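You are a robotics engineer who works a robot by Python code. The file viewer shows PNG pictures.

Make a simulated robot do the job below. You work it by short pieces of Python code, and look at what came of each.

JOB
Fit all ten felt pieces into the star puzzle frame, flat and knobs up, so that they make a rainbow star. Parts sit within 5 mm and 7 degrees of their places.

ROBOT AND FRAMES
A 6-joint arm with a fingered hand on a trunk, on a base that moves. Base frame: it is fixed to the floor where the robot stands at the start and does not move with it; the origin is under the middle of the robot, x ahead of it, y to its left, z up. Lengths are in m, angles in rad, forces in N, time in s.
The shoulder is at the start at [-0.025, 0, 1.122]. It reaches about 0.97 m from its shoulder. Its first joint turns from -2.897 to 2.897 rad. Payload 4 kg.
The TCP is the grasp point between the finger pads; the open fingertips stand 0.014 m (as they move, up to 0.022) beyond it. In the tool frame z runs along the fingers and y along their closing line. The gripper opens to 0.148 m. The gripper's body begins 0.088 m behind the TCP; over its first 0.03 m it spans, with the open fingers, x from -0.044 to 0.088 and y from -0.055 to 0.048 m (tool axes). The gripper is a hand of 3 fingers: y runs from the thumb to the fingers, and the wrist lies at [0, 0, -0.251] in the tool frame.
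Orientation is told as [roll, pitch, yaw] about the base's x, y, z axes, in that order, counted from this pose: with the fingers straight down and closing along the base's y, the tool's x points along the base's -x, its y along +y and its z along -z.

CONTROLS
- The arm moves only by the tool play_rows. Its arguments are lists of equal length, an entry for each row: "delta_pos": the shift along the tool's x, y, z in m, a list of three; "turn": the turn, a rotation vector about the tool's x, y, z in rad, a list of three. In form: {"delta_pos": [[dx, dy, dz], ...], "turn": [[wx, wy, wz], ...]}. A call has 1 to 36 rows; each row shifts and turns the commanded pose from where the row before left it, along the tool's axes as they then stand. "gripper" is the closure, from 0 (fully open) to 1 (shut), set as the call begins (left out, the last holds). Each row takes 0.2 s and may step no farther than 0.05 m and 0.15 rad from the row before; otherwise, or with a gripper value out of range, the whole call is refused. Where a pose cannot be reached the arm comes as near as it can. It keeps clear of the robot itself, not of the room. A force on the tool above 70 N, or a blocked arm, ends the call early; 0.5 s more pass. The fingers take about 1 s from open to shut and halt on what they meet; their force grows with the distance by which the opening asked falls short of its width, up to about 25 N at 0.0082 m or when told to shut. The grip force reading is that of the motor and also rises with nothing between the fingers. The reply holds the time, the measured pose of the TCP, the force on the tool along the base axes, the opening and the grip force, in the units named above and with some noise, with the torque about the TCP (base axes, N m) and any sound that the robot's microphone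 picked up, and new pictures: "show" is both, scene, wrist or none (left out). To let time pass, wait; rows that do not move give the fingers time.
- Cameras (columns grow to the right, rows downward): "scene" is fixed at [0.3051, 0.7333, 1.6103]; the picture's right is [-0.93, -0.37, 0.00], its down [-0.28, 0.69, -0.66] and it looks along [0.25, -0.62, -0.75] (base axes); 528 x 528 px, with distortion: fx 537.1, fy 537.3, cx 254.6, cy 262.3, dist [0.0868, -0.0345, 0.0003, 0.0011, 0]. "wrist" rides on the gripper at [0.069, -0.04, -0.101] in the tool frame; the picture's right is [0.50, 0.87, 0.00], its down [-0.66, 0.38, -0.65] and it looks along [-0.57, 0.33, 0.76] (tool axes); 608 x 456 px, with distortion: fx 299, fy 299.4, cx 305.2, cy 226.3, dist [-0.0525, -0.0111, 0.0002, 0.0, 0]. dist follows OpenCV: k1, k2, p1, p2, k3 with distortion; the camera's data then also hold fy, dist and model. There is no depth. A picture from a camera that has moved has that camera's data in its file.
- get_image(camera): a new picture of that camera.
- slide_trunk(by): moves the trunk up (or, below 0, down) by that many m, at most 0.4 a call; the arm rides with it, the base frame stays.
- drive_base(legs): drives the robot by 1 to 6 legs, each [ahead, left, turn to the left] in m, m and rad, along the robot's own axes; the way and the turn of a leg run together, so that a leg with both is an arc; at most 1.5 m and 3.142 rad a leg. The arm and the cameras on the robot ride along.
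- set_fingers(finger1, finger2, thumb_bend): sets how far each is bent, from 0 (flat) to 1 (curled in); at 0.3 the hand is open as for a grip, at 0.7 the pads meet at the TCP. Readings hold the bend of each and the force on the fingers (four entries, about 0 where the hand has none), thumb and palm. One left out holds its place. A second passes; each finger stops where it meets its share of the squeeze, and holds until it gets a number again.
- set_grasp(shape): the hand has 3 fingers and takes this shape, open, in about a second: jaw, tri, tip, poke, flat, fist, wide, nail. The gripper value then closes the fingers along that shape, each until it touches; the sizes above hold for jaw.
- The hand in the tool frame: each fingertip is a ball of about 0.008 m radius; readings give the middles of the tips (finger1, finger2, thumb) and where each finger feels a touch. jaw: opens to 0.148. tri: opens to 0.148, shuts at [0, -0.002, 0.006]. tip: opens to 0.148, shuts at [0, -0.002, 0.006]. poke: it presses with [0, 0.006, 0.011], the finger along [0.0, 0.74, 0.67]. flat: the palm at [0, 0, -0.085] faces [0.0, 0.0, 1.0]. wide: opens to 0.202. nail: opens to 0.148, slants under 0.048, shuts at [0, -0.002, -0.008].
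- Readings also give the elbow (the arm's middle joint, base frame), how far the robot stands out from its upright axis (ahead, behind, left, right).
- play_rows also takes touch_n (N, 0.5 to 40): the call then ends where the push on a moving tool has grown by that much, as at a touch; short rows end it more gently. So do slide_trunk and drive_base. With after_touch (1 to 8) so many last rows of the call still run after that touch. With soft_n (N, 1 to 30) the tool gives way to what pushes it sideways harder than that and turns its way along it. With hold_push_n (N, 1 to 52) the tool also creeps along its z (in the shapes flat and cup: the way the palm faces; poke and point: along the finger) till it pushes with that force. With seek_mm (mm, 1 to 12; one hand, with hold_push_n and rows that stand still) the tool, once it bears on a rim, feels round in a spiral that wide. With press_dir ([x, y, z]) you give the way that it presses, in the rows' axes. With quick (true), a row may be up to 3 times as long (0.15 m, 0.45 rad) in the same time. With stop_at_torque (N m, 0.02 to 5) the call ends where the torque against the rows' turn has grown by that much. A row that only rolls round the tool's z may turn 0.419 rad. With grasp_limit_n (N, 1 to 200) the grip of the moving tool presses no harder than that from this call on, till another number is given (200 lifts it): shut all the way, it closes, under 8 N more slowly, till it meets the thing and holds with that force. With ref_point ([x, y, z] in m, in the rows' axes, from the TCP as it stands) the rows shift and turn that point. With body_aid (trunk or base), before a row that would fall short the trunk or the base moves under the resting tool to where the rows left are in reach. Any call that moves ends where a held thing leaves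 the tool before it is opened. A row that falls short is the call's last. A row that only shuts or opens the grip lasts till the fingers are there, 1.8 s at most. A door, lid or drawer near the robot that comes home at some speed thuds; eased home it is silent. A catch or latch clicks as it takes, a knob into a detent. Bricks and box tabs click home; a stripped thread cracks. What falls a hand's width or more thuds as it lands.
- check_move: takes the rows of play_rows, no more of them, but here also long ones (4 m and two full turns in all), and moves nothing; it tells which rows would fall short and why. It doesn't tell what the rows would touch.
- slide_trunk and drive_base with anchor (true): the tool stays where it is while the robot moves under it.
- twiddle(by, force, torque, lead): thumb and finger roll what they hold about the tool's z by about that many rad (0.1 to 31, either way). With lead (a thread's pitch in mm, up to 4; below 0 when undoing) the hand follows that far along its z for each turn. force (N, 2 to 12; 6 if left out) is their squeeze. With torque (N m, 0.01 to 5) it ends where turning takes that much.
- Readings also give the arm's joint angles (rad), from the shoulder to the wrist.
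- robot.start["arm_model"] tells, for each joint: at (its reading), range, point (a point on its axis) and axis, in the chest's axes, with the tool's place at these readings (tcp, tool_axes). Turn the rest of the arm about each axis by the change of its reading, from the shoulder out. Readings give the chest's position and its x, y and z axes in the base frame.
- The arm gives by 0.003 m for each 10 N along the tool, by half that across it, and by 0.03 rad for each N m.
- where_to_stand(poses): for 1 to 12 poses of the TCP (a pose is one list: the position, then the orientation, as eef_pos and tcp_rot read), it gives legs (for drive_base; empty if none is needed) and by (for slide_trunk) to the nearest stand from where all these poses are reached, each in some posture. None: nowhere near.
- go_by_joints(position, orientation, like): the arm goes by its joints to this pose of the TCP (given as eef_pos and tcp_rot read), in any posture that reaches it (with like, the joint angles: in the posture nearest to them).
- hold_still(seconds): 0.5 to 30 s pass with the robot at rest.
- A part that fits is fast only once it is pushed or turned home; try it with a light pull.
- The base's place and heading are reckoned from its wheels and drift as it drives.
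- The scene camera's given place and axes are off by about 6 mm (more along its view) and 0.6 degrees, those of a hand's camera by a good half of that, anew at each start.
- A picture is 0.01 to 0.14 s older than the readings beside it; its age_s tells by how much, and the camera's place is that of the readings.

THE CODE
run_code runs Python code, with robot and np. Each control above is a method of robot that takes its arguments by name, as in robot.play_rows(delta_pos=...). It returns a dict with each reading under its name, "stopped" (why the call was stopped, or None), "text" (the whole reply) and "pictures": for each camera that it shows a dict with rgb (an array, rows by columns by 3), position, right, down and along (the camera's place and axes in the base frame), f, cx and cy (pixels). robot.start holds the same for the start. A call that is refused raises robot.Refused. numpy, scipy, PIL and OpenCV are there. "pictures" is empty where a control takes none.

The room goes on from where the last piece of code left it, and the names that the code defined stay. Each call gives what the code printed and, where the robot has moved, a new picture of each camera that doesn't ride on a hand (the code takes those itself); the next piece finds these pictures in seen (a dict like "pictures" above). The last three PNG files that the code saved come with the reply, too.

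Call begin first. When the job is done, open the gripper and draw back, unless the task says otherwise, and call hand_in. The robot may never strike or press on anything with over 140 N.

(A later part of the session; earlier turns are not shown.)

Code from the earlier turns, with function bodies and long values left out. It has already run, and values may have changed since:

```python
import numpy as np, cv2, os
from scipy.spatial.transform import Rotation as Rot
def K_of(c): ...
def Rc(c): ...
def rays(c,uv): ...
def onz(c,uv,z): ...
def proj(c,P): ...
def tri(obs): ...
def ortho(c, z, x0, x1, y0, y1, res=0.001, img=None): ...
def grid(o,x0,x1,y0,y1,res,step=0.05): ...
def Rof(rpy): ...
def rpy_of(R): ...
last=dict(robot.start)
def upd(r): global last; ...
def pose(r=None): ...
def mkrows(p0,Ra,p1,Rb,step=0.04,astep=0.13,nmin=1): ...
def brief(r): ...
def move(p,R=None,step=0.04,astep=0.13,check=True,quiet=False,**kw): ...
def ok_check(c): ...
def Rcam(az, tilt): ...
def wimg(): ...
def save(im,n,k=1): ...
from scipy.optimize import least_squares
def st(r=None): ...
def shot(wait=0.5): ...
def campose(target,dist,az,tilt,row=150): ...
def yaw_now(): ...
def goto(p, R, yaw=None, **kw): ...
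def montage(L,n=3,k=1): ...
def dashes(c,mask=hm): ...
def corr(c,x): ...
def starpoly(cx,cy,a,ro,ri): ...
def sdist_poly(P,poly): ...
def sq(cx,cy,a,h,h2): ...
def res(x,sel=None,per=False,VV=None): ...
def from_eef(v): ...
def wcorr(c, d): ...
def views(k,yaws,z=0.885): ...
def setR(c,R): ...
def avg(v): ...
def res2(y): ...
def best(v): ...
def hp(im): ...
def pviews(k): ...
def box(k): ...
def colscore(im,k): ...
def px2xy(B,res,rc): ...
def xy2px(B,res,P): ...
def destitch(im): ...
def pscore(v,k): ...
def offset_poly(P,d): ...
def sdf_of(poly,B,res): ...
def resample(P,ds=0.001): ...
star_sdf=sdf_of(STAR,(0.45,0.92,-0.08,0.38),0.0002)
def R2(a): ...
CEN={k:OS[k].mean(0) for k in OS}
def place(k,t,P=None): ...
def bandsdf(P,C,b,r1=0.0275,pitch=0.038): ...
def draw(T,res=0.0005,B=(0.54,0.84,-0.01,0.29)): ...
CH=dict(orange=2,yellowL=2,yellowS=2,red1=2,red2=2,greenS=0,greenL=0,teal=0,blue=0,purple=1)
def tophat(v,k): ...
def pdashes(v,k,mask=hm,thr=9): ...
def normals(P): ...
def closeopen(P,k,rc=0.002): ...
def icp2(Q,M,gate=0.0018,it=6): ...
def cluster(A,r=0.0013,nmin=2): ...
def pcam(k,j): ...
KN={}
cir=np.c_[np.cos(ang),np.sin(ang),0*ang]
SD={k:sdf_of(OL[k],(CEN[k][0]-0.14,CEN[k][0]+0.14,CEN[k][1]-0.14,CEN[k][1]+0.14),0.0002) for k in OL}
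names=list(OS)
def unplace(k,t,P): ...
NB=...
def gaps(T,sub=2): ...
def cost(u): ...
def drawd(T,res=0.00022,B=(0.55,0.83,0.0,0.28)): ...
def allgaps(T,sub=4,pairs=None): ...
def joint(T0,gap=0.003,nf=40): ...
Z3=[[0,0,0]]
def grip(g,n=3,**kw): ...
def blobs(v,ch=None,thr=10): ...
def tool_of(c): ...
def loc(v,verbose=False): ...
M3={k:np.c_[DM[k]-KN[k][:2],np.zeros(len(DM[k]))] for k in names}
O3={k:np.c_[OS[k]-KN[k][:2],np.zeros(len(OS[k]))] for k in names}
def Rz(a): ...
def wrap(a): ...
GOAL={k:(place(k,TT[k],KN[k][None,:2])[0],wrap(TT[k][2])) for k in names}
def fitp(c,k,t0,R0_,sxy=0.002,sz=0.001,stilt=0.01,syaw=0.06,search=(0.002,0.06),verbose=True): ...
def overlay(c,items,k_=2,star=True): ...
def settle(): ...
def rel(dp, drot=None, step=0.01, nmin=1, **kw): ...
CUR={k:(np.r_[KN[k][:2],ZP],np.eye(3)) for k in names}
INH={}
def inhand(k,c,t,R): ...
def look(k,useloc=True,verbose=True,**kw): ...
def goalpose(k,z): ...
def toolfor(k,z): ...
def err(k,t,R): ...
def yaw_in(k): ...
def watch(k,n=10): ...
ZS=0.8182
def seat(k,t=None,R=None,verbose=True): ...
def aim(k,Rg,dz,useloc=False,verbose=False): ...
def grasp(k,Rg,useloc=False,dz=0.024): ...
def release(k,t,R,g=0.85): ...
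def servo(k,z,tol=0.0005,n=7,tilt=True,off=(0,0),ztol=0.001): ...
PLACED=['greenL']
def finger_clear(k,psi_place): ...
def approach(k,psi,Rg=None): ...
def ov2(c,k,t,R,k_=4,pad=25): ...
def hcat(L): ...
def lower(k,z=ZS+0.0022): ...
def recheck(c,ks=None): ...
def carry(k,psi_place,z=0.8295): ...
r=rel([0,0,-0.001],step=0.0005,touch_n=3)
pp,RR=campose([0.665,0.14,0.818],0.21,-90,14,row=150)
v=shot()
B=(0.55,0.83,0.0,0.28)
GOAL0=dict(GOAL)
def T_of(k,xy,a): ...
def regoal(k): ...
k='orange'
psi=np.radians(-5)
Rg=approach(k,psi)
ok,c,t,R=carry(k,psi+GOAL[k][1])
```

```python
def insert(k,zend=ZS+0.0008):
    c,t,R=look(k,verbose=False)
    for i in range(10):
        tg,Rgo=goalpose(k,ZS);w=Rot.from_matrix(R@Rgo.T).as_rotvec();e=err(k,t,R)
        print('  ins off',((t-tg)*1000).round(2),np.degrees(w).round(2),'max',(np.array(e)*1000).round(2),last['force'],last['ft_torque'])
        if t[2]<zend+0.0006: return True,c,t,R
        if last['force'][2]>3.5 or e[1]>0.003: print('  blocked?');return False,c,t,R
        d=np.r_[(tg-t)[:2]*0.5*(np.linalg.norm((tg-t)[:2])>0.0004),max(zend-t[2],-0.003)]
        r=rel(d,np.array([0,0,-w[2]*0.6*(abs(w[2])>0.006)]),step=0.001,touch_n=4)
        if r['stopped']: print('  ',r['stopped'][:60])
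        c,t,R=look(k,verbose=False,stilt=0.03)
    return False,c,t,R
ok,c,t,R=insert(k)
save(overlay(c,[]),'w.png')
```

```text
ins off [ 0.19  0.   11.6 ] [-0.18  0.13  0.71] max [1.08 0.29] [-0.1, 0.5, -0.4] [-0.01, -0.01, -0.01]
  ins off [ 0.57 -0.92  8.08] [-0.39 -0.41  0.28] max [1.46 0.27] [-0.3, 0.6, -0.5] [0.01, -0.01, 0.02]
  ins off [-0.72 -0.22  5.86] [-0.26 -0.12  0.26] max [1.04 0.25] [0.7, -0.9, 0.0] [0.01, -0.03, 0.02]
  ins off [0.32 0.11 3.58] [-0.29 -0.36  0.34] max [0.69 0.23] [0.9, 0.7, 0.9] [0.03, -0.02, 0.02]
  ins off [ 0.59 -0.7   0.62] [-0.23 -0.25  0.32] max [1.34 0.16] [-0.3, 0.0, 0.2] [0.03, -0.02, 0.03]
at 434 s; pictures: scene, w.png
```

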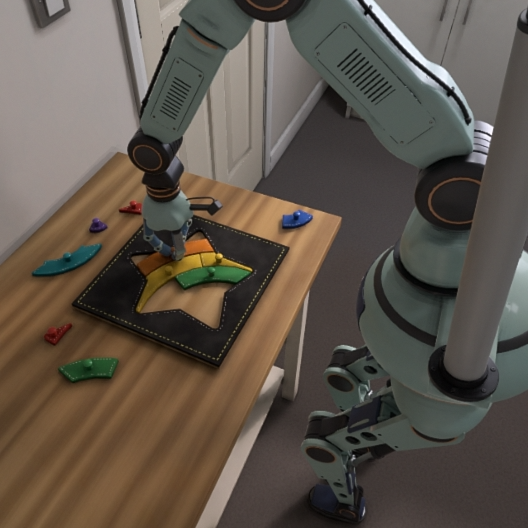

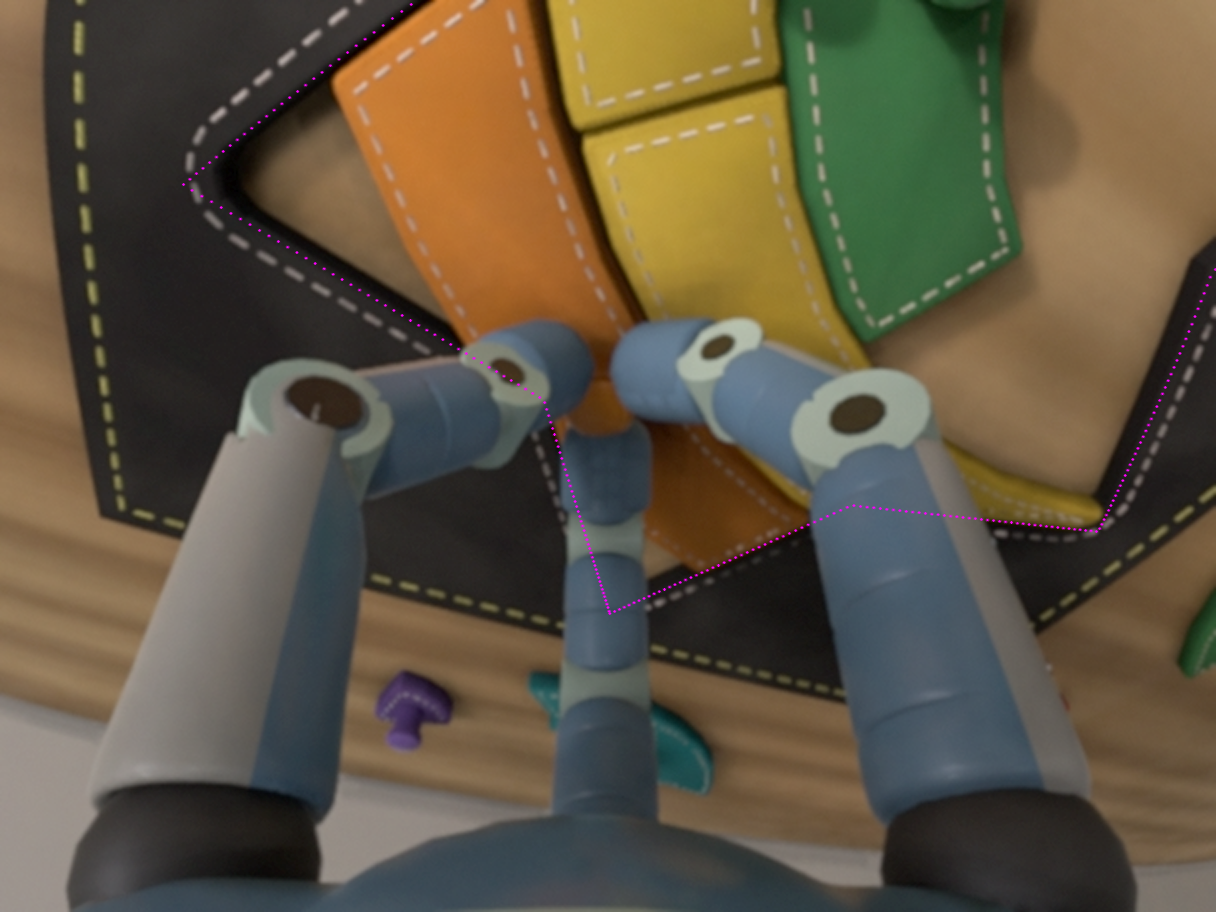

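```python
ok,c,t,R=servo(k,ZS+0.0008,tol=0.0006,tilt=False,n=5)
c,t,R=release(k,t,R);PLACED.append(k)
k='teal';regoal(k)
for ps in range(-120,80,10): print(ps,finger_clear(k,np.radians(ps)+GOAL[k][1]),end='; ')
```

```text
servo 0 err mm [ 0.6  -0.72 -0.18] rot deg [-0.22 -0.24  0.32] max [1.36 0.15] F [-0.1, 0.0, 0.0]
 servo 1 err mm [ 0.18  0.22 -0.17] rot deg [-0.2  -0.25  0.35] max [0.57 0.15] F [-0.3, -0.1, -0.2]
   orange off goal mm [0.19 0.2  0.46] deg [0.2  0.32 0.27] max [0.48 0.24] frame pts 62
orange n 51 / 70 err 0.31 t [0.727  0.1078 0.8185] rpy deg [ 0.13 -0.19 -1.74] sd [0.1 0.  0.1 3.6 5.  0.9]
   orange off goal mm [0.27 0.15 0.33] deg [ 0.12 -0.19  0.3 ] max [0.59 0.3 ] frame pts 81
regoal teal [-0.04  0.02  0.02] {('teal', 'frame'): 1.9, ('blue', 'teal'): 2.3, ('teal', 'greenS'): 2.3, ('teal', 'greenL'): 2.2}
-120 [('greenL', 51, 56)]; -110 [('greenL', 51, 54)]; -100 [('greenL', 51, 44)]; -90 [('greenL', 51, 34)]; -80 [('greenL', 51, 24)]; -70 [('greenL', 51, 14)]; -60 [('greenL', 51, 4)]; -50 [('greenL', 51, 6)]; -40 [('greenL', 51, 16)]; -30 [('greenL', 51, 26)]; -20 [('greenL', 51, 36)]; -10 [('greenL', 51, 46)]; 0 [('greenL', 51, 56)]; 10 [('greenL', 51, 54)]; 20 [('greenL', 51, 44)]; 30 [('greenL', 51, 34)]; 40 [('greenL', 51, 24)]; 50 [('greenL', 51, 14)]; 60 [('greenL', 51, 4)]; 70 [('greenL', 51, 6)];
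at 440 s; pictures: scene
```

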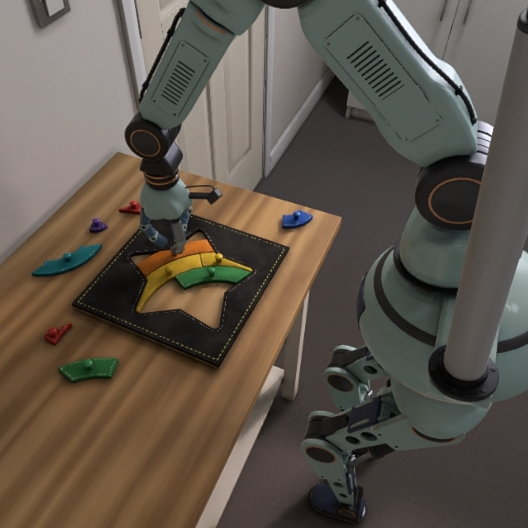

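```python
psi=np.radians(0)
Rg=approach(k,psi)
c,t,R=grasp(k,Rg,False,0.025)
ok,c,t,R=carry(k,psi+GOAL[k][1]-2*np.pi)
save(overlay(c,[(k,t,R)]),'w.png')
```

```text
aim n 45 / 59 d mm [ 0.2  -4.2  -0.51]
 aim n 49 / 59 d mm [-1.17 -0.75 -0.85]
 aim n 35 / 59 d mm [ 0.17 -0.03 -2.27]
 aim n 37 / 59 d mm [ 0.21 -0.02  0.01]
 grip 0.0119 [21.4, 21.6, 0.1, 0.1, 22.2, 0.1] [-0.3, 0.3, -0.5]
teal n 33 / 59 err 0.22 t [0.9226 0.1947 0.8123] rpy deg [ 0.27 -0.72  5.93] sd [0.1 0.  0.1 3.6 5.3 1.1]
 in tool [ 0.1 -0.1 14. ]
[frame pts 0 err 0.00] teal n 32 / 59 err 0.24 t [0.8427 0.1937 0.8713] rpy deg [ 0.36 -0.24  5.09] sd [0.1 0.  0.1 3.6 5.6 1. ]
[frame pts 61 err 0.39] teal n 33 / 59 err 0.48 t [0.6394 0.1793 0.8744] rpy deg [ -0.13   0.24 172.76] sd [0.1 0.  0.2 4.5 4.3 1.3]
 servo 0 err mm [-0.85  0.57  1.07] rot deg [ 0.03 -0.2  -0.33] max [1.41 0.2 ] F [0.1, -0.5, -0.4]
 servo 0 err mm [-0.14  0.95  1.62] rot deg [ 0.21 -0.08 -0.9 ] max [1.98 0.27] F [1.5, 0.5, 0.4]
 servo 1 err mm [0.02 0.06 0.01] rot deg [ 0.21 -0.17 -0.07] max [0.13 0.33] F [0.1, 0.9, 0.4]
at 470 s; pictures: scene, w.png
```

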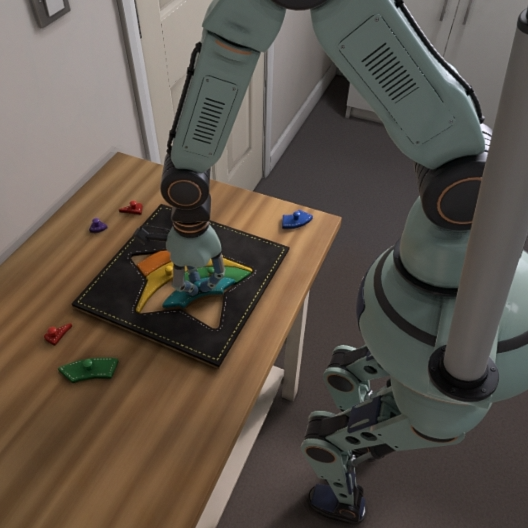

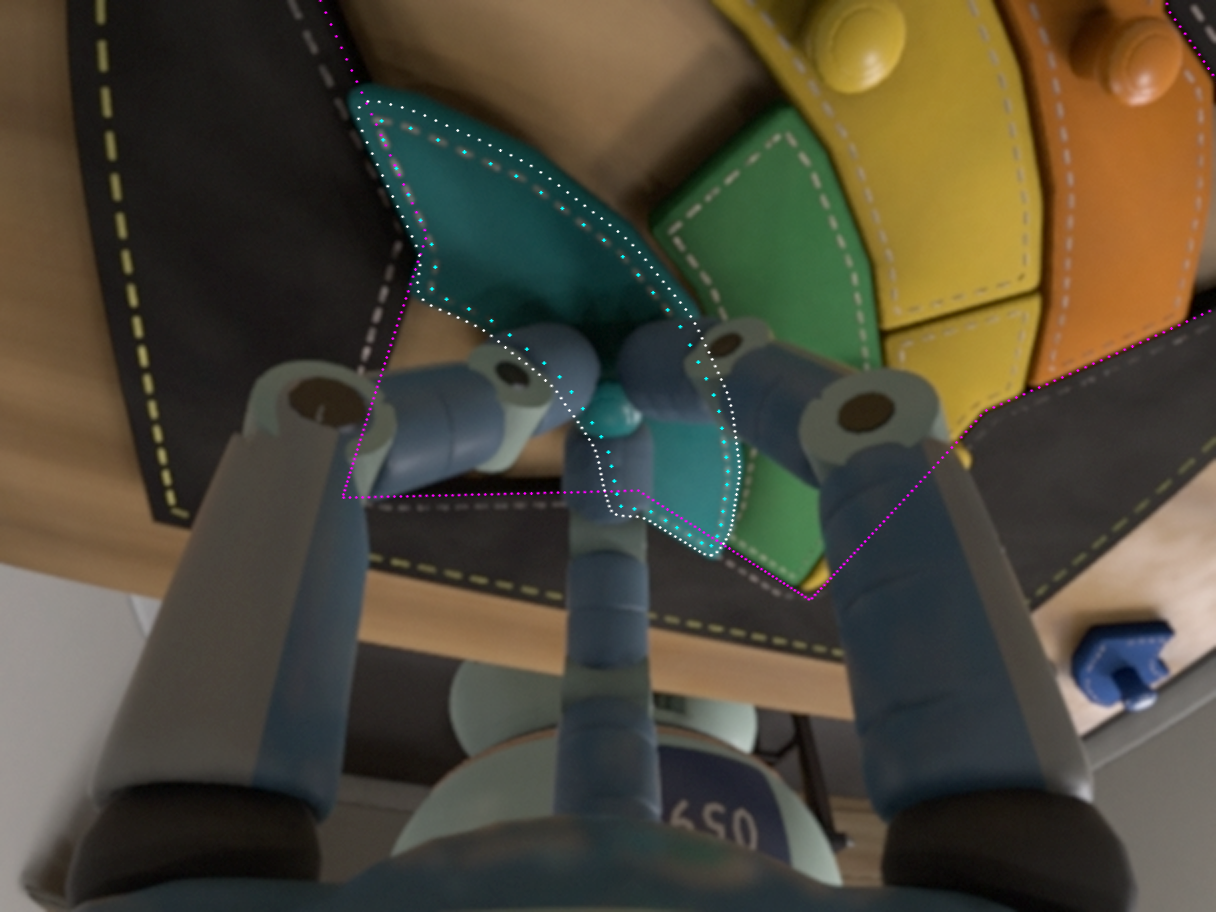

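```python
def finish(k,g=0.85):
    ok,c,t,R=insert(k)
    if not ok: return False,c,t,R
    ok,c,t,R=servo(k,ZS+0.0008,tol=0.0006,tilt=False,n=5)
    c,t,R=release(k,t,R,g)
    if k not in PLACED: PLACED.append(k)
    return True,c,t,R
ok,c,t,R=finish(k);print(ok)
save(overlay(c,[]),'w.png')
k2='greenS';regoal(k2)
for ps in range(-240,70,15): print(ps,finger_clear(k2,np.radians(ps)+GOAL[k2][1]),end='; ')
```

```text
ins off [ 0.24 -0.03 11.34] [ 0.32  0.01 -0.12] max [0.37 0.3 ] [0.3, -0.5, -0.1] [-0.01, -0.02, 0.01]
  ins off [0.99 0.35 7.1 ] [ 0.26 -0.22 -0.18] max [1.19 0.42] [-0.5, -1.0, -0.3] [0.0, 0.02, 0.02]
  ins off [-0.3   0.03  4.11] [ 0.17 -0.17 -0.08] max [0.38 0.29] [-0.7, 0.5, 0.2] [0.02, 0.0, -0.02]
  ins off [ 0.44 -0.24  2.91] [ 0.25 -0.07 -0.09] max [0.62 0.3 ] [-0.6, -0.1, -1.4] [0.02, 0.02, -0.03]
  ins off [-0.38 -0.57  0.45] [ 0.17 -0.17 -0.11] max [0.73 0.29] [0.5, -0.1, 0.9] [-0.02, 0.01, 0.0]
 servo 0 err mm [-0.37 -0.58 -0.34] rot deg [ 0.18 -0.17 -0.12] max [0.74 0.3 ] F [-0.4, 0.2, -0.3]
 servo 1 err mm [ 0.73 -0.09 -0.42] rot deg [ 0.14 -0.08 -0.05] max [0.79 0.19] F [1.3, -0.4, 0.3]
 servo 2 err mm [-0.56 -0.48 -0.8 ] rot deg [-0.23 -0.15 -0.02] max [0.75 0.15] F [0.0, 0.9, -0.6]
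 servo 3 err mm [-0.98  0.32 -0.8 ] rot deg [-0.19 -0.19 -0.09] max [1.12 0.12] F [0.9, -0.4, -0.5]
 servo 4 err mm [-0.59 -0.61  0.18] rot deg [ 0.07 -0.38  0.87] max [1.45 0.41] F [1.1, 0.8, -0.5]
   teal off goal mm [-0.43 -0.51 -0.13] deg [-0.32  0.07  0.93] max [1.4  0.37] frame pts 45
teal n 44 / 59 err 0.4 t [0.6391 0.1792 0.8176] rpy deg [ -0.04  -0.44 171.79] sd [0.1 0.  0.2 6.  5.2 1.2]
   teal off goal mm [-0.62 -0.6  -0.64] deg [0.1  0.43 0.9 ] max [1.51 0.32] frame pts 72
True
regoal greenS [-0.15  0.3  -0.51] {('greenS', 'frame'): 2.0, ('teal', 'greenS'): 2.5, ('greenS', 'greenL'): 2.0, ('greenS', 'yellowL'): 2.5}
-240 [('yellowL', 54, 33)]; -225 [('yellowL', 54, 48)]; -210 [('yellowL', 54, 57)]; -195 [('yellowL', 54, 42)]; -180 [('yellowL', 54, 27)]; -165 [('yellowL', 54, 12)]; -150 [('yellowL', 54, 3)]; -135 [('yellowL', 54, 18)]; -120 [('yellowL', 54, 33)]; -105 [('yellowL', 54, 48)]; -90 [('yellowL', 54, 57)]; -75 [('yellowL', 54, 42)]; -60 [('yellowL', 54, 27)]; -45 [('yellowL', 54, 12)]; -30 [('yellowL', 54, 3)]; -15 [('yellowL', 54, 18)]; 0 [('yellowL', 54, 33)]; 15 [('yellowL', 54, 48)]; 30 [('yellowL', 54, 57)]; 45 [('yellowL', 54, 42)]; 60 [('yellowL', 54, 27)];
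at 486 s; pictures: scene, w.png
```

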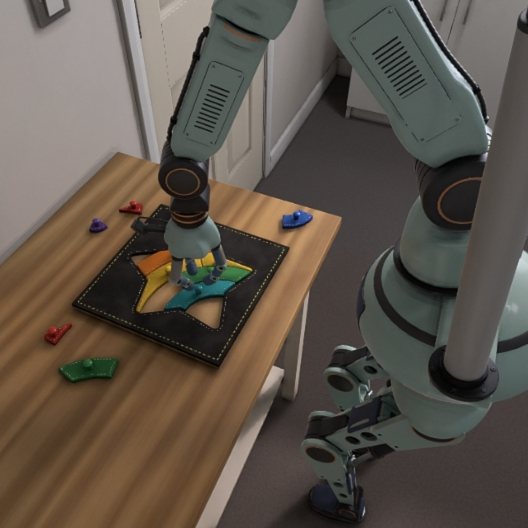

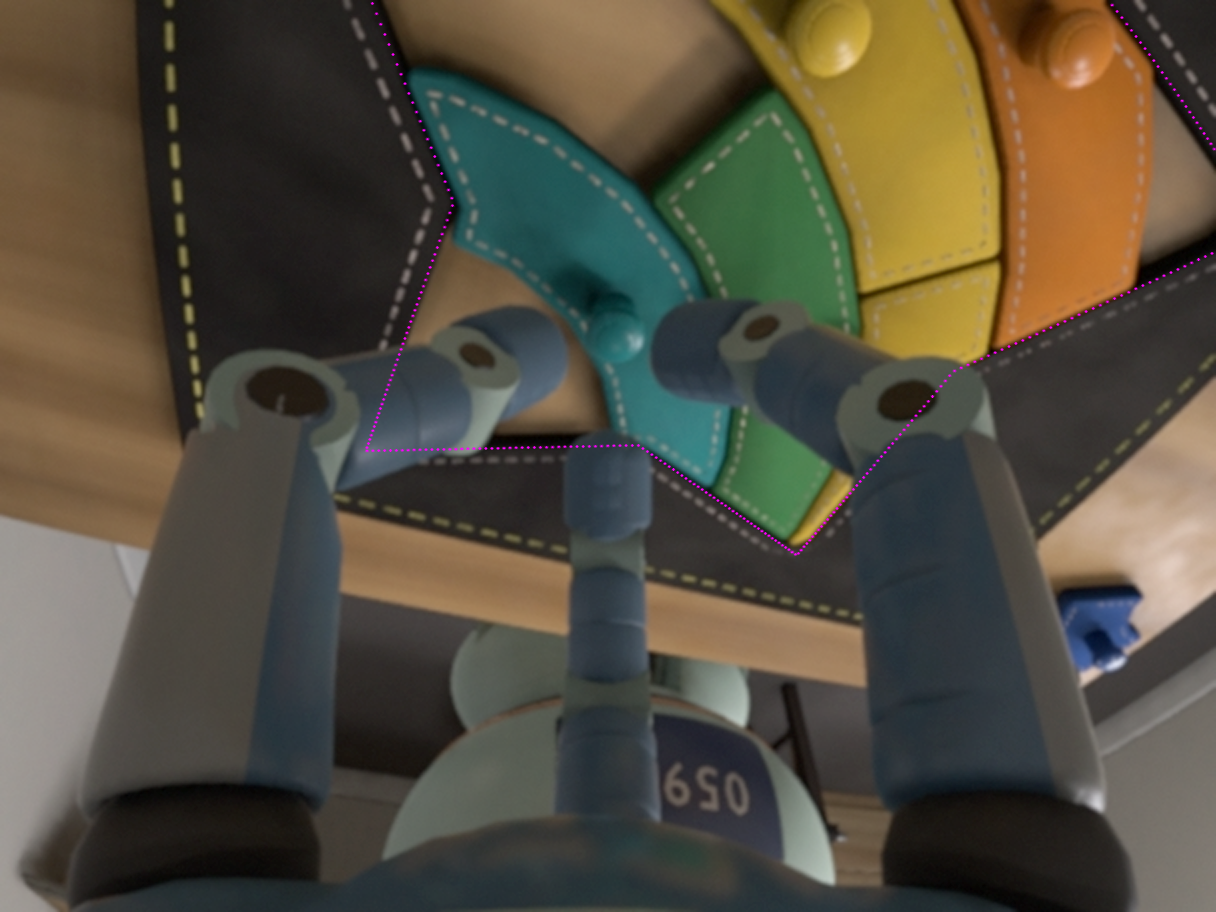

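```python
recheck(c)
k='greenS';psi=np.radians(15);regoal(k)
Rg=approach(k,psi)
c,t,R=grasp(k,Rg,False,0.025)
ok,c,t,R=carry(k,psi+GOAL[k][1])
save(overlay(c,[(k,t,R)]+[(j,*CUR[j]) for j in PLACED]),'w.png')
```

```text
greenL n 39 / 62 off mm [ 0.3  -0.4   0.26] deg [0.2  0.09 0.65] 
   yellowS n 15 / 40 off mm [0.   0.47 1.34] deg [-0.08  1.26 -0.64] 
   yellowL n 22 / 68 off mm [ 0.3   0.07 -1.32] deg [-1.04  1.38 -0.53] (poorly seen)
   orange n 36 / 70 off mm [ 0.48 -0.07 -0.26] deg [-0.66  0.42 -0.  ] 
   teal n 44 / 59 off mm [-0.62 -0.6  -0.64] deg [0.1  0.43 0.9 ] 
regoal greenS [-0.2   0.21 -0.51] {('greenS', 'frame'): 2.1, ('teal', 'greenS'): 2.5, ('greenS', 'greenL'): 2.0, ('greenS', 'yellowL'): 2.5}
 aim n 36 / 42 d mm [ 0.36 -2.25 -1.24]
 aim n 37 / 42 d mm [0.54 0.08 0.73]
 aim n 29 / 42 d mm [ 0.39  0.56 -1.37]
 aim n 28 / 42 d mm [-0.51 -0.83  0.02]
 aim n 29 / 42 d mm [-0.76  0.19  0.88]
 grip 0.0108 [21.9, 22.1, 0.0, 0.0, 22.8, 0.1] [0.0, -0.6, 0.3]
greenS n 18 / 42 err 0.2 t [0.7437 0.3894 0.8133] rpy deg [-1.95 -0.22 -5.57] sd [0.1 0.1 0.3 8.4 4.2 1.7]
 in tool [ 0.7 -0.5 13. ]
[frame pts 0 err 0.00] greenS n 20 / 42 err 0.45 t [0.7419 0.389  0.8758] rpy deg [-1.94 -0.23 -5.58] sd [0.1 0.1 0.3 8.7 4.5 2. ]
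[frame pts 52 err 0.29] greenS n 18 / 42 err 0.54 t [0.7023 0.2115 0.8702] rpy deg [-0.35  0.26 46.49] sd [0.1 0.2 0.3 5.4 9.1 2.2]
 servo 0 err mm [-0.87 -0.17  3.52] rot deg [ 0.25 -0.3   0.33] max [1.14 0.3 ] F [0.4, 0.5, 0.1]
 servo 1 err mm [-0.74 -0.2   0.44] rot deg [ 0.25 -0.32  0.37] max [1.05 0.31] F [-0.4, -0.1, -0.1]
 servo 0 err mm [-1.11 -1.21 -0.53] rot deg [ 0.51 -0.17  1.41] max [2.42 0.48] F [0.6, -0.4, 0.1]
 servo 1 err mm [0.83 0.19 0.25] rot deg [ 0.65 -0.01 -1.11] max [1.75 0.53] F [-1.4, -0.2, 0.1]
 servo 2 err mm [0.81 0.28 1.14] rot deg [ 0.65 -0.02 -0.06] max [0.89 0.54] F [0.2, 0.4, 0.2]
 servo 3 err mm [ 0.11 -1.16  0.01] rot deg [ 0.6  -0.06 -0.07] max [1.19 0.51] F [0.4, 0.5, 0.9]
 servo 4 err mm [ 0.74  0.18 -0.12] rot deg [ 0.66 -0.01 -0.06] max [0.8  0.54] F [0.0, 0.0, -0.3]
 servo 5 err mm [-0.2  -0.28 -0.07] rot deg [ 0.65 -0.02 -0.04] max [0.36 0.54] F [-0.4, 0.1, 0.1]
at 522 s; pictures: scene, w.png
```

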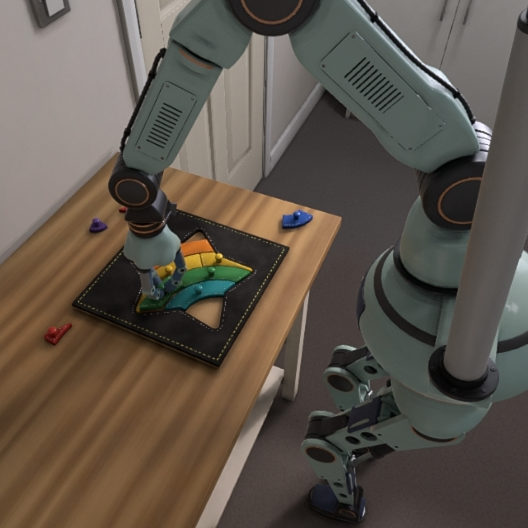

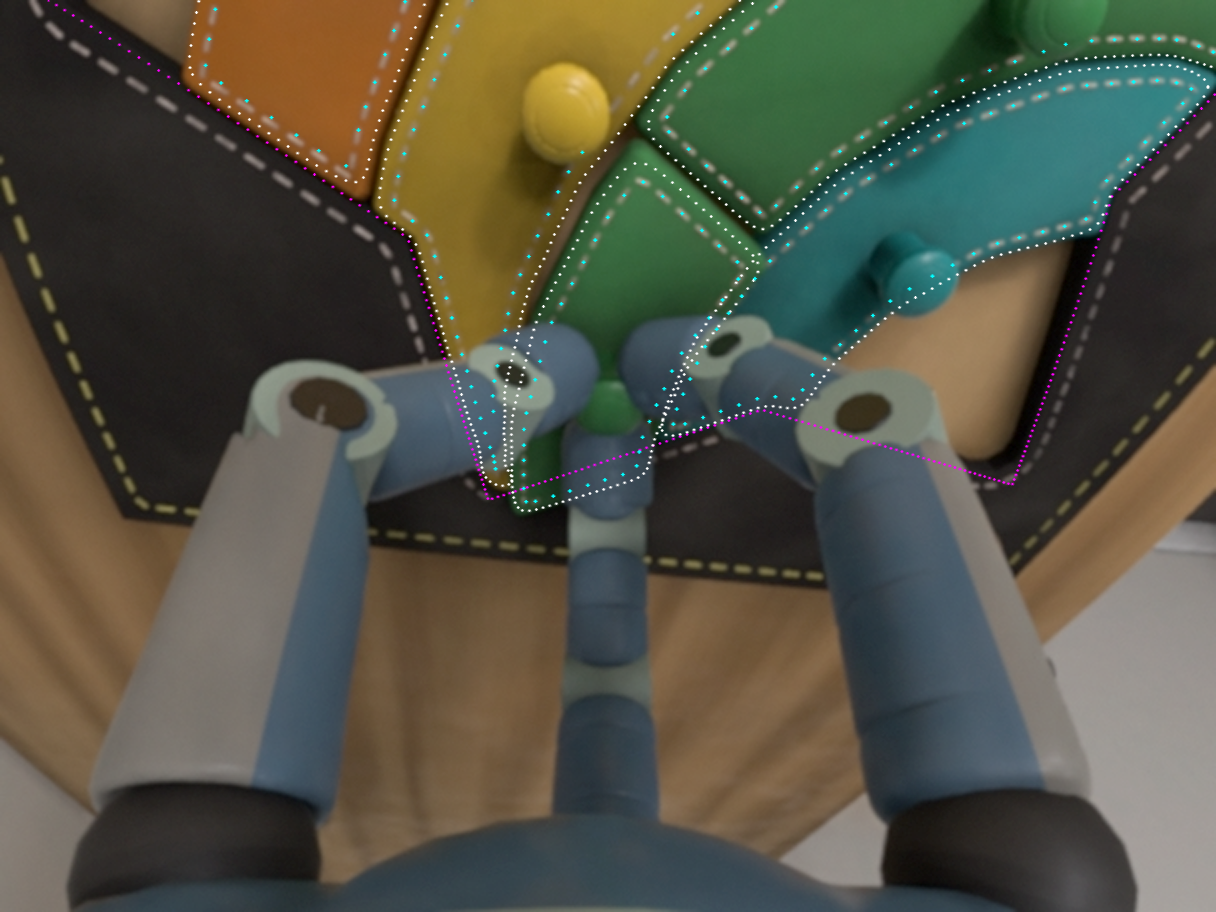

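```python
def finish(k,g=0.85,zend=ZS+0.001):
    ok,c,t,R=insert(k,zend)
    if not ok: return False,c,t,R
    if err(k,t,R)[0]>1.0e-3: ok,c,t,R=servo(k,t[2],tol=0.0008,tilt=False,n=6,ztol=0.0015)
    c,t,R=release(k,t,R,g)
    if k not in PLACED: PLACED.append(k)
    return True,c,t,R
ok,c,t,R=finish(k);print(ok);recheck(c)
save(overlay(c,[]),'w.png')
k2='blue';regoal(k2)
for ps in range(-270,70,15): print(ps,finger_clear(k2,np.radians(ps)+GOAL[k2][1]),end='; ')
```

```text
ins off [-0.24 -0.24 11.29] [ 0.7   0.13 -0.11] max [0.4  0.55] [0.2, 0.3, 0.6] [-0.01, 0.04, 0.02]
  ins off [-0.17  0.65  8.65] [-0.44  1.24 -0.41] max [0.92 0.82] [-0.5, -1.1, 1.1] [-0.03, 0.03, -0.02]
  ins off [0.07 0.5  5.6 ] [ 0.17  0.42 -0.15] max [0.58 0.19] [0.9, 0.4, 1.0] [0.0, 0.01, 0.0]
  ins off [-0.55 -0.63  3.16] [ 0.51  1.43 -0.17] max [0.94 0.6 ] [0.0, 0.0, -0.1] [-0.01, -0.03, 0.03]
  ins off [-0.62 -0.06  1.24] [-0.4   0.24  0.26] max [0.84 0.4 ] [0.9, 0.0, 0.9] [0.0, -0.01, 0.01]
   greenS off goal mm [-0.65  0.17  0.53] deg [-0.05  0.39  0.15] max [0.8  0.21] frame pts 53
greenS n 35 / 42 err 0.32 t [0.7    0.2095 0.8189] rpy deg [-0.17 -0.16 46.64] sd [0.1 0.2 0.3 4.9 7.1 1.9]
   greenS off goal mm [-0.52  0.05  0.73] deg [ 0.   -0.23 -0.1 ] max [0.6  0.11] frame pts 57
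True
   greenL n 29 / 62 off mm [-0.22 -0.68  0.12] deg [0.22 0.23 0.17] 
   yellowS n 0 / 40 off mm [0.   0.47 0.  ] deg [ 0.    0.   -0.64] (poorly seen)
   yellowL n 23 / 68 off mm [ 0.02  0.5  -0.23] deg [ 0.42  0.39 -0.  ] 
   orange n 14 / 70 off mm [-0.02  0.22 -0.69] deg [2.19 0.29 0.08] (poorly seen)
   teal n 36 / 59 off mm [-0.72 -0.3   0.1 ] deg [-0.19  0.03  0.97] 
   greenS n 35 / 42 off mm [-0.52  0.05  0.73] deg [-0.   -0.24 -0.1 ] 
regoal blue [-0.32 -0.04  1.03] {('blue', 'frame'): 2.0, ('purple', 'blue'): 1.8, ('blue', 'teal'): 1.9}
-270 [('teal', 34, 16)]; -255 [('teal', 34, 1)]; -240 [('teal', 34, 14)]; -225 [('teal', 34, 29)]; -210 [('teal', 34, 44)]; -195 [('teal', 34, 59)]; -180 [('teal', 34, 46)]; -165 [('teal', 34, 31)]; -150 [('teal', 34, 16)]; -135 [('teal', 34, 1)]; -120 [('teal', 34, 14)]; -105 [('teal', 34, 29)]; -90 [('teal', 34, 44)]; -75 [('teal', 34, 59)]; -60 [('teal', 34, 46)]; -45 [('teal', 34, 31)]; -30 [('teal', 34, 16)]; -15 [('teal', 34, 1)]; 0 [('teal', 34, 14)]; 15 [('teal', 34, 29)]; 30 [('teal', 34, 44)]; 45 [('teal', 34, 59)]; 60 [('teal', 34, 46)];
at 533 s; pictures: scene, w.png
```

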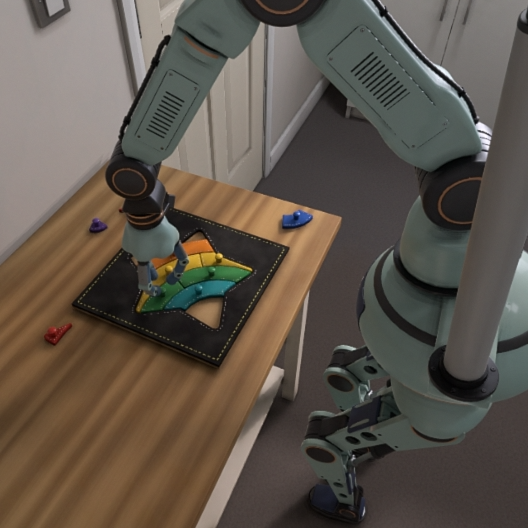

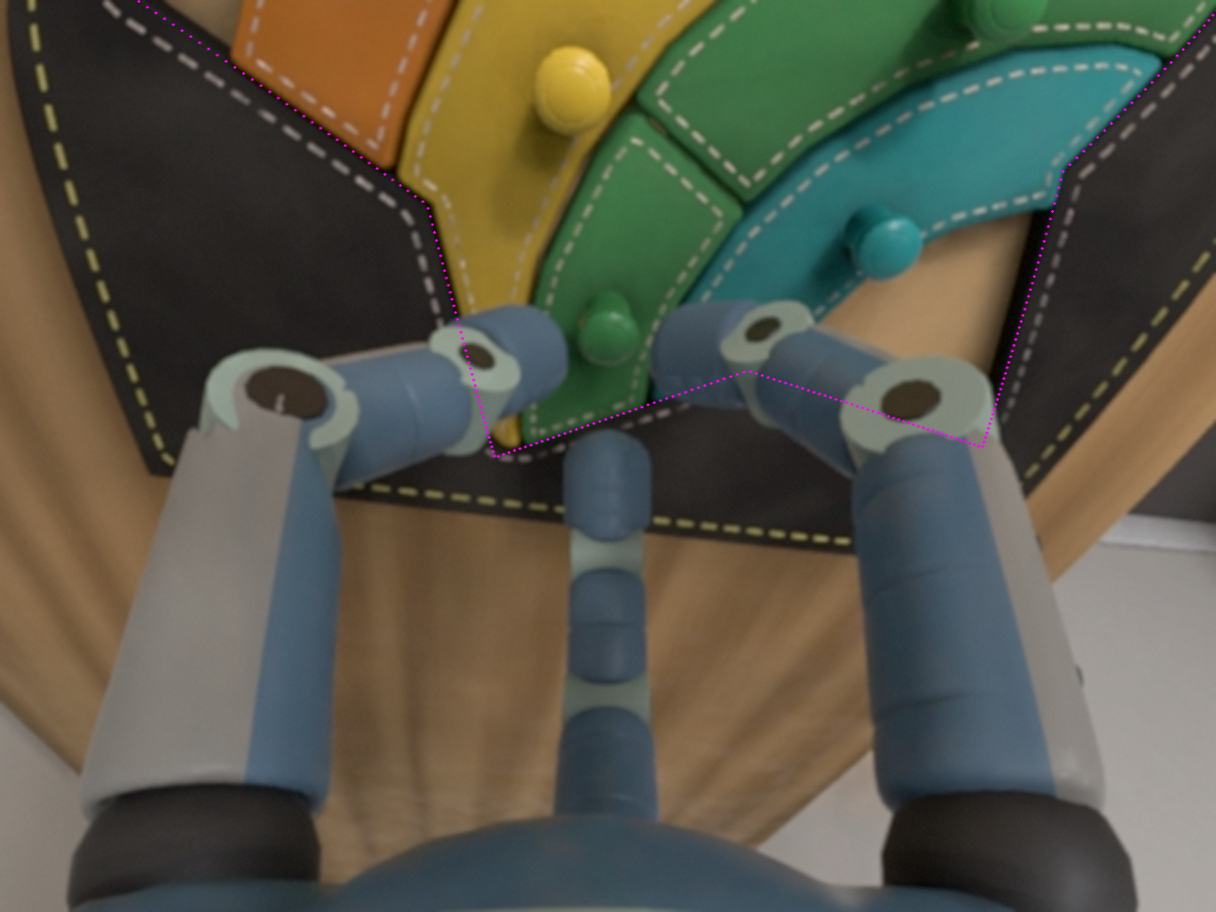

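```python
k='blue';psi=np.radians(-192)
rel([0,0,0.02]);settle();goto([0.64,0.05,0.885],Rof([0,0,-1.2]),yaw=-1.2,quiet=True)
Rg=approach(k,psi)
c,t,R=grasp(k,Rg,False,0.025)
def carry2(k,psi_place,via):
    rel([0,0,0.016],step=0.004);rel([0,0,0.045],step=0.02);settle()
    p_,_=pose();rel([via[0]-p_[0],via[1]-p_[1],0],step=0.03);settle()
    c,t,R=look(k,False,search=(0.0015,0.12))
    pt,Rt=toolfor(k,0.872);r=goto(pt,Rt,yaw=psi_place,step=0.03,quiet=True);assert r is not None and not r['stopped']
    c,t,R=look(k,search=(0.0015,0.12))
    pt,Rt=toolfor(k,0.85);move(pt,Rt,step=0.012,quiet=True)
    ok,c,t,R=servo(k,0.848,tol=0.002,ztol=0.003)
    rel([0,0,0.8295-t[2]],step=0.005,touch_n=4);assert not last['stopped'],last['stopped']
    return servo(k,0.8295)
ok,c,t,R=carry2(k,psi+GOAL[k][1],(0.63,-0.02))
save(overlay(c,[(k,t,R)]),'w.png')
```

```text
aim n 28 / 34 d mm [-1.85 -0.3  -0.73]
 aim n 28 / 34 d mm [ 0.69 -0.32  0.11]
 aim n 18 / 34 d mm [-0.38 -0.81 -1.05]
 aim n 21 / 34 d mm [-0.48 -0.3  -0.44]
 grip 0.0113 [21.6, 22.2, 0.1, 0.0, 22.2, 0.1] [-0.1, 0.4, 0.0]
blue n 16 / 34 err 0.44 t [ 0.5361 -0.0919  0.8118] rpy deg [ 0.78 -0.02  2.8 ] sd [ 0.2  0.1  0.4  9.8 10.8  3.1]
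 in tool [ 0.5 -0.1 14.4]
[frame pts 0 err 0.00] blue n 17 / 34 err 0.41 t [ 0.6291 -0.0204  0.8747] rpy deg [0.72 0.02 2.78] sd [0.2 0.1 0.3 8.5 8.2 2.6]
[frame pts 104 err 0.28] blue n 12 / 34 err 0.62 t [0.6144 0.2039 0.8701] rpy deg [   0.08   -0.29 -179.8 ] sd [ 0.2  0.1  0.4 10.   9.9  4.3]
 servo 0 err mm [-1.63 -0.38  3.86] rot deg [ 0.51  0.11 -0.43] max [1.88 0.26] F [0.5, -0.3, -1.1]
 servo 1 err mm [ 0.85  0.65 -0.79] rot deg [0.52 0.11 0.08] max [1.1  0.27] F [1.3, 0.3, 0.4]
 servo 0 err mm [ 2.12  0.29 -0.72] rot deg [0.55 0.13 0.06] max [2.17 0.28] F [-0.2, -0.6, 0.2]
 servo 1 err mm [-0.2  -0.52  0.86] rot deg [0.49 0.09 0.03] max [0.57 0.25] F [-0.8, 0.3, -0.8]
 servo 2 err mm [-0.55  0.35  0.76] rot deg [0.52 0.1  0.06] max [0.69 0.27] F [0.5, -0.9, -0.6]
 servo 3 err mm [-0.18 -0.61 -0.19] rot deg [0.56 0.11 0.07] max [0.67 0.28] F [0.3, 0.1, -1.3]
 servo 4 err mm [-0.2  -0.57 -0.21] rot deg [0.53 0.12 0.07] max [0.64 0.27] F [0.5, -0.1, 0.2]
at 574 s; pictures: scene, w.png
```

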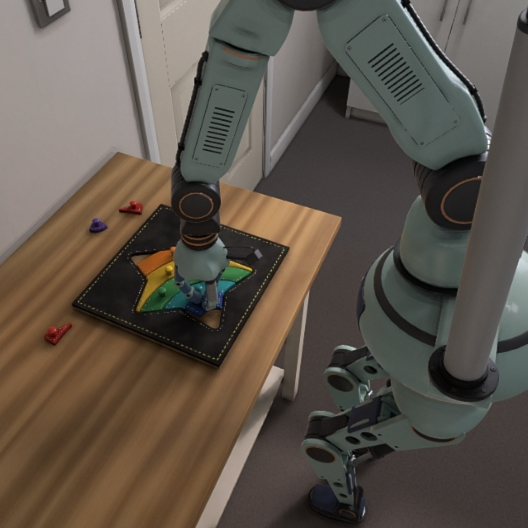

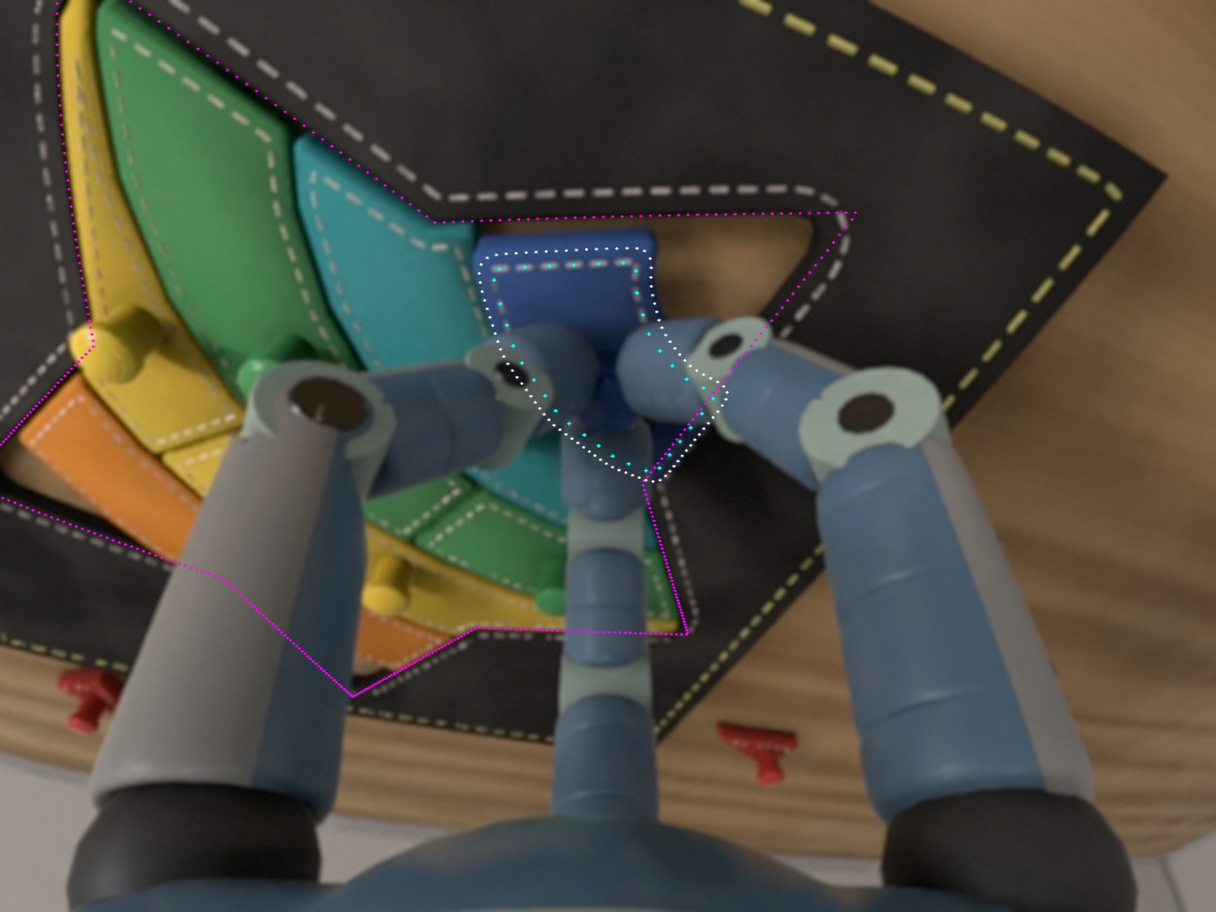

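```python
ok,c,t,R=finish(k,zend=ZS+0.0007);print(ok);recheck(c)
save(overlay(c,[]),'w.png')
k2='purple';regoal(k2)
for ps in range(-270,70,15): print(ps,finger_clear(k2,np.radians(ps)+GOAL[k2][1]),end='; ')
```

```text
ins off [-0.16 -0.58 11.23] [ 0.49 -0.39  0.09] max [0.65 0.4 ] [0.1, 0.1, -0.1] [-0.02, 0.02, 0.01]
  ins off [-0.36  0.57  8.29] [ 0.6  -0.73 -0.03] max [0.69 0.6 ] [1.0, -0.1, -0.1] [-0.02, -0.01, -0.02]
  ins off [ 0.08 -0.23  5.27] [ 0.55 -0.54 -0.01] max [0.25 0.49] [-0.3, -0.9, -0.1] [-0.01, 0.02, 0.0]
  ins off [ 0.61 -0.34  2.01] [1.41 0.63 0.58] max [1.06 0.73] [-0.1, -0.4, 0.8] [-0.01, 0.0, -0.04]
  ins off [0.3  0.51 0.95] [ 0.57 -0.01 -0.47] max [0.81 0.32] [0.3, -1.2, -0.1] [0.01, 0.03, -0.02]
   blue off goal mm [0.21 0.44 0.36] deg [0.64 0.38 0.02] max [0.5  0.33] frame pts 43
blue n 21 / 34 err 0.44 t [0.6141 0.2037 0.819 ] rpy deg [  -0.13   -0.1  -179.47] sd [ 0.2  0.1  0.4 12.4  9.2  2.8]
   blue off goal mm [0.14 0.58 0.76] deg [0.13 0.1  0.18] max [0.68 0.07] frame pts 94
True
   greenL n 36 / 62 off mm [ 0.02 -0.72  0.16] deg [-0.22  0.19  0.01] 
   yellowS n 23 / 40 off mm [-0.16  0.19  0.7 ] deg [-0.79 -0.11 -0.1 ] 
   yellowL n 15 / 68 off mm [-1.93  0.8   1.63] deg [-0.35  0.18 -0.55] (poorly seen)
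   orange n 24 / 70 off mm [-0.13  0.47  0.72] deg [-0.28  0.13 -0.1 ] 
   teal n 30 / 59 off mm [-0.48 -0.33  0.51] deg [-0.24  0.4   0.5 ] 
   greenS n 21 / 42 off mm [-0.65  0.1   0.22] deg [-0.31  0.22  0.37] 
   blue n 21 / 34 off mm [0.14 0.58 0.76] deg [0.13 0.1  0.18] 
regoal purple [-0.3   0.19  0.64] {('purple', 'frame'): 1.9, ('purple', 'blue'): 2.2}
-270 [('blue', 32, 16)]; -255 [('blue', 32, 1)]; -240 [('blue', 32, 14)]; -225 [('blue', 32, 29)]; -210 [('blue', 32, 44)]; -195 [('blue', 32, 59)]; -180 [('blue', 32, 46)]; -165 [('blue', 32, 31)]; -150 [('blue', 32, 16)]; -135 [('blue', 32, 1)]; -120 [('blue', 32, 14)]; -105 [('blue', 32, 29)]; -90 [('blue', 32, 44)]; -75 [('blue', 32, 59)]; -60 [('blue', 32, 46)]; -45 [('blue', 32, 31)]; -30 [('blue', 32, 16)]; -15 [('blue', 32, 1)]; 0 [('blue', 32, 14)]; 15 [('blue', 32, 29)]; 30 [('blue', 32, 44)]; 45 [('blue', 32, 59)]; 60 [('blue', 32, 46)];
at 585 s; pictures: scene, w.png
```

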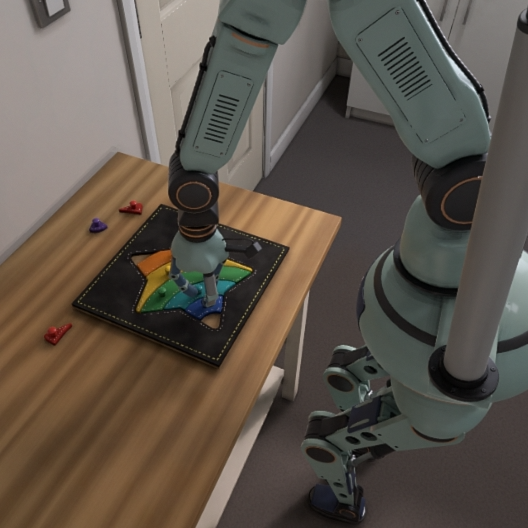

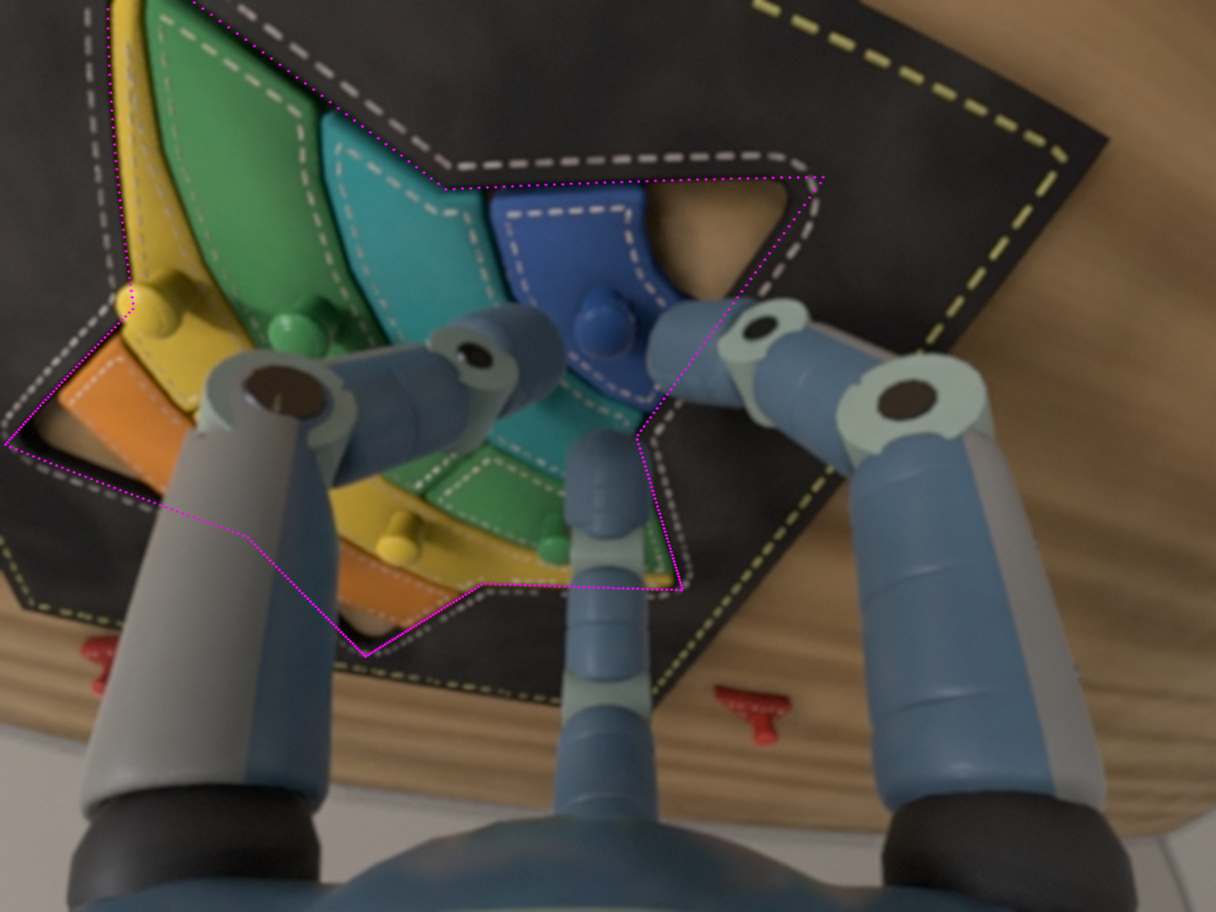

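```python
k='purple';psi=np.radians(45)
Rg=approach(k,psi)
def grasp_only(k,Rg,dz=0.025,useloc=False):
    d,w,c,t,R=aim(k,Rg,dz,useloc)
    assert np.linalg.norm(d)<0.012
    if np.linalg.norm(d[:2])>0.0015: rel(d,w,nmin=2);d,w,c,t,R=aim(k,Rg,dz,useloc)
    r=rel(d+[0,0,-dz+0.001],w*(np.linalg.norm(w)>0.012),step=0.004,touch_n=4)
    assert not r['stopped'],r['stopped']
    for i in range(5):
        d,w,c,t,R=aim(k,Rg,0,useloc)
        if np.linalg.norm(d[:2])<0.0008 and abs(d[2])<0.0006: break
        if i<4: rel(d*0.75,w*(np.linalg.norm(w)>0.012),nmin=2)
    inhand(k,c,t,R);pre=(c,t,R)
    grip(1.0,4,grasp_limit_n=8);r=grip(1.0,4,grasp_limit_n=200)
    print(' grip',r['grip_width'],r['finger forces'],r['force'],r['fingertips'])
    return pre
def zoom(c,items,k_=6,box_=(235,110,375,240),blob=None):
    x0,y0,x1,y1=box_
    im=cv2.resize(np.ascontiguousarray(c['rgb'][y0:y1,x0:x1]),None,fx=k_,fy=k_,interpolation=cv2.INTER_CUBIC)
    im=(255*(im/255.)**0.65).astype(np.uint8)
    def dots(P,col,r_):
        for q in (P-[x0,y0]+0.5)*k_-0.5: cv2.circle(im,tuple(np.round(q*16).astype(int)),r_,col,-1,cv2.LINE_AA,4)
    for k,t,R in items:
        dots(proj(c,O3[k][::3]@R.T+t),(255,255,255),16);dots(proj(c,M3[k]@R.T+t),(0,255,255),36)
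        dots(proj(c,(cir*0.00725+[0,0,0.014])@R.T+t),(255,255,0),14)
    if blob: dots(blobs(c,CH[blob],7),(255,0,0),24)
    return im
pre=grasp_only(k,Rg)
v=shot();c=best(v);p_,Rt=tool_of(c);t,R=p_+Rt@INH[k][0],Rt@INH[k][1]
save(np.hstack([zoom(pre[0],[(k,pre[1],pre[2])],blob=k),zoom(c,[(k,t,R)],blob=k)]),'w.png');print(INH[k][0])
```

```text
aim n 12 / 17 d mm [0.95 0.15 2.23]
 aim n 10 / 17 d mm [-0.3   1.15  0.61]
 aim n 7 / 17 d mm [-0.39 -0.1   0.14]
 grip 0.0101 [23.0, 22.5, 0.1, 0.0, 22.9, 0.0] [0.4, -0.5, 0.3] [[0.0086, 0.0056, 0.0044], [-0.0105, 0.0061, 0.0048], [0.001, -0.0121, 0.0055]]
[0.00074159 0.00026586 0.01536632]
at 598 s; pictures: scene, w.png
```

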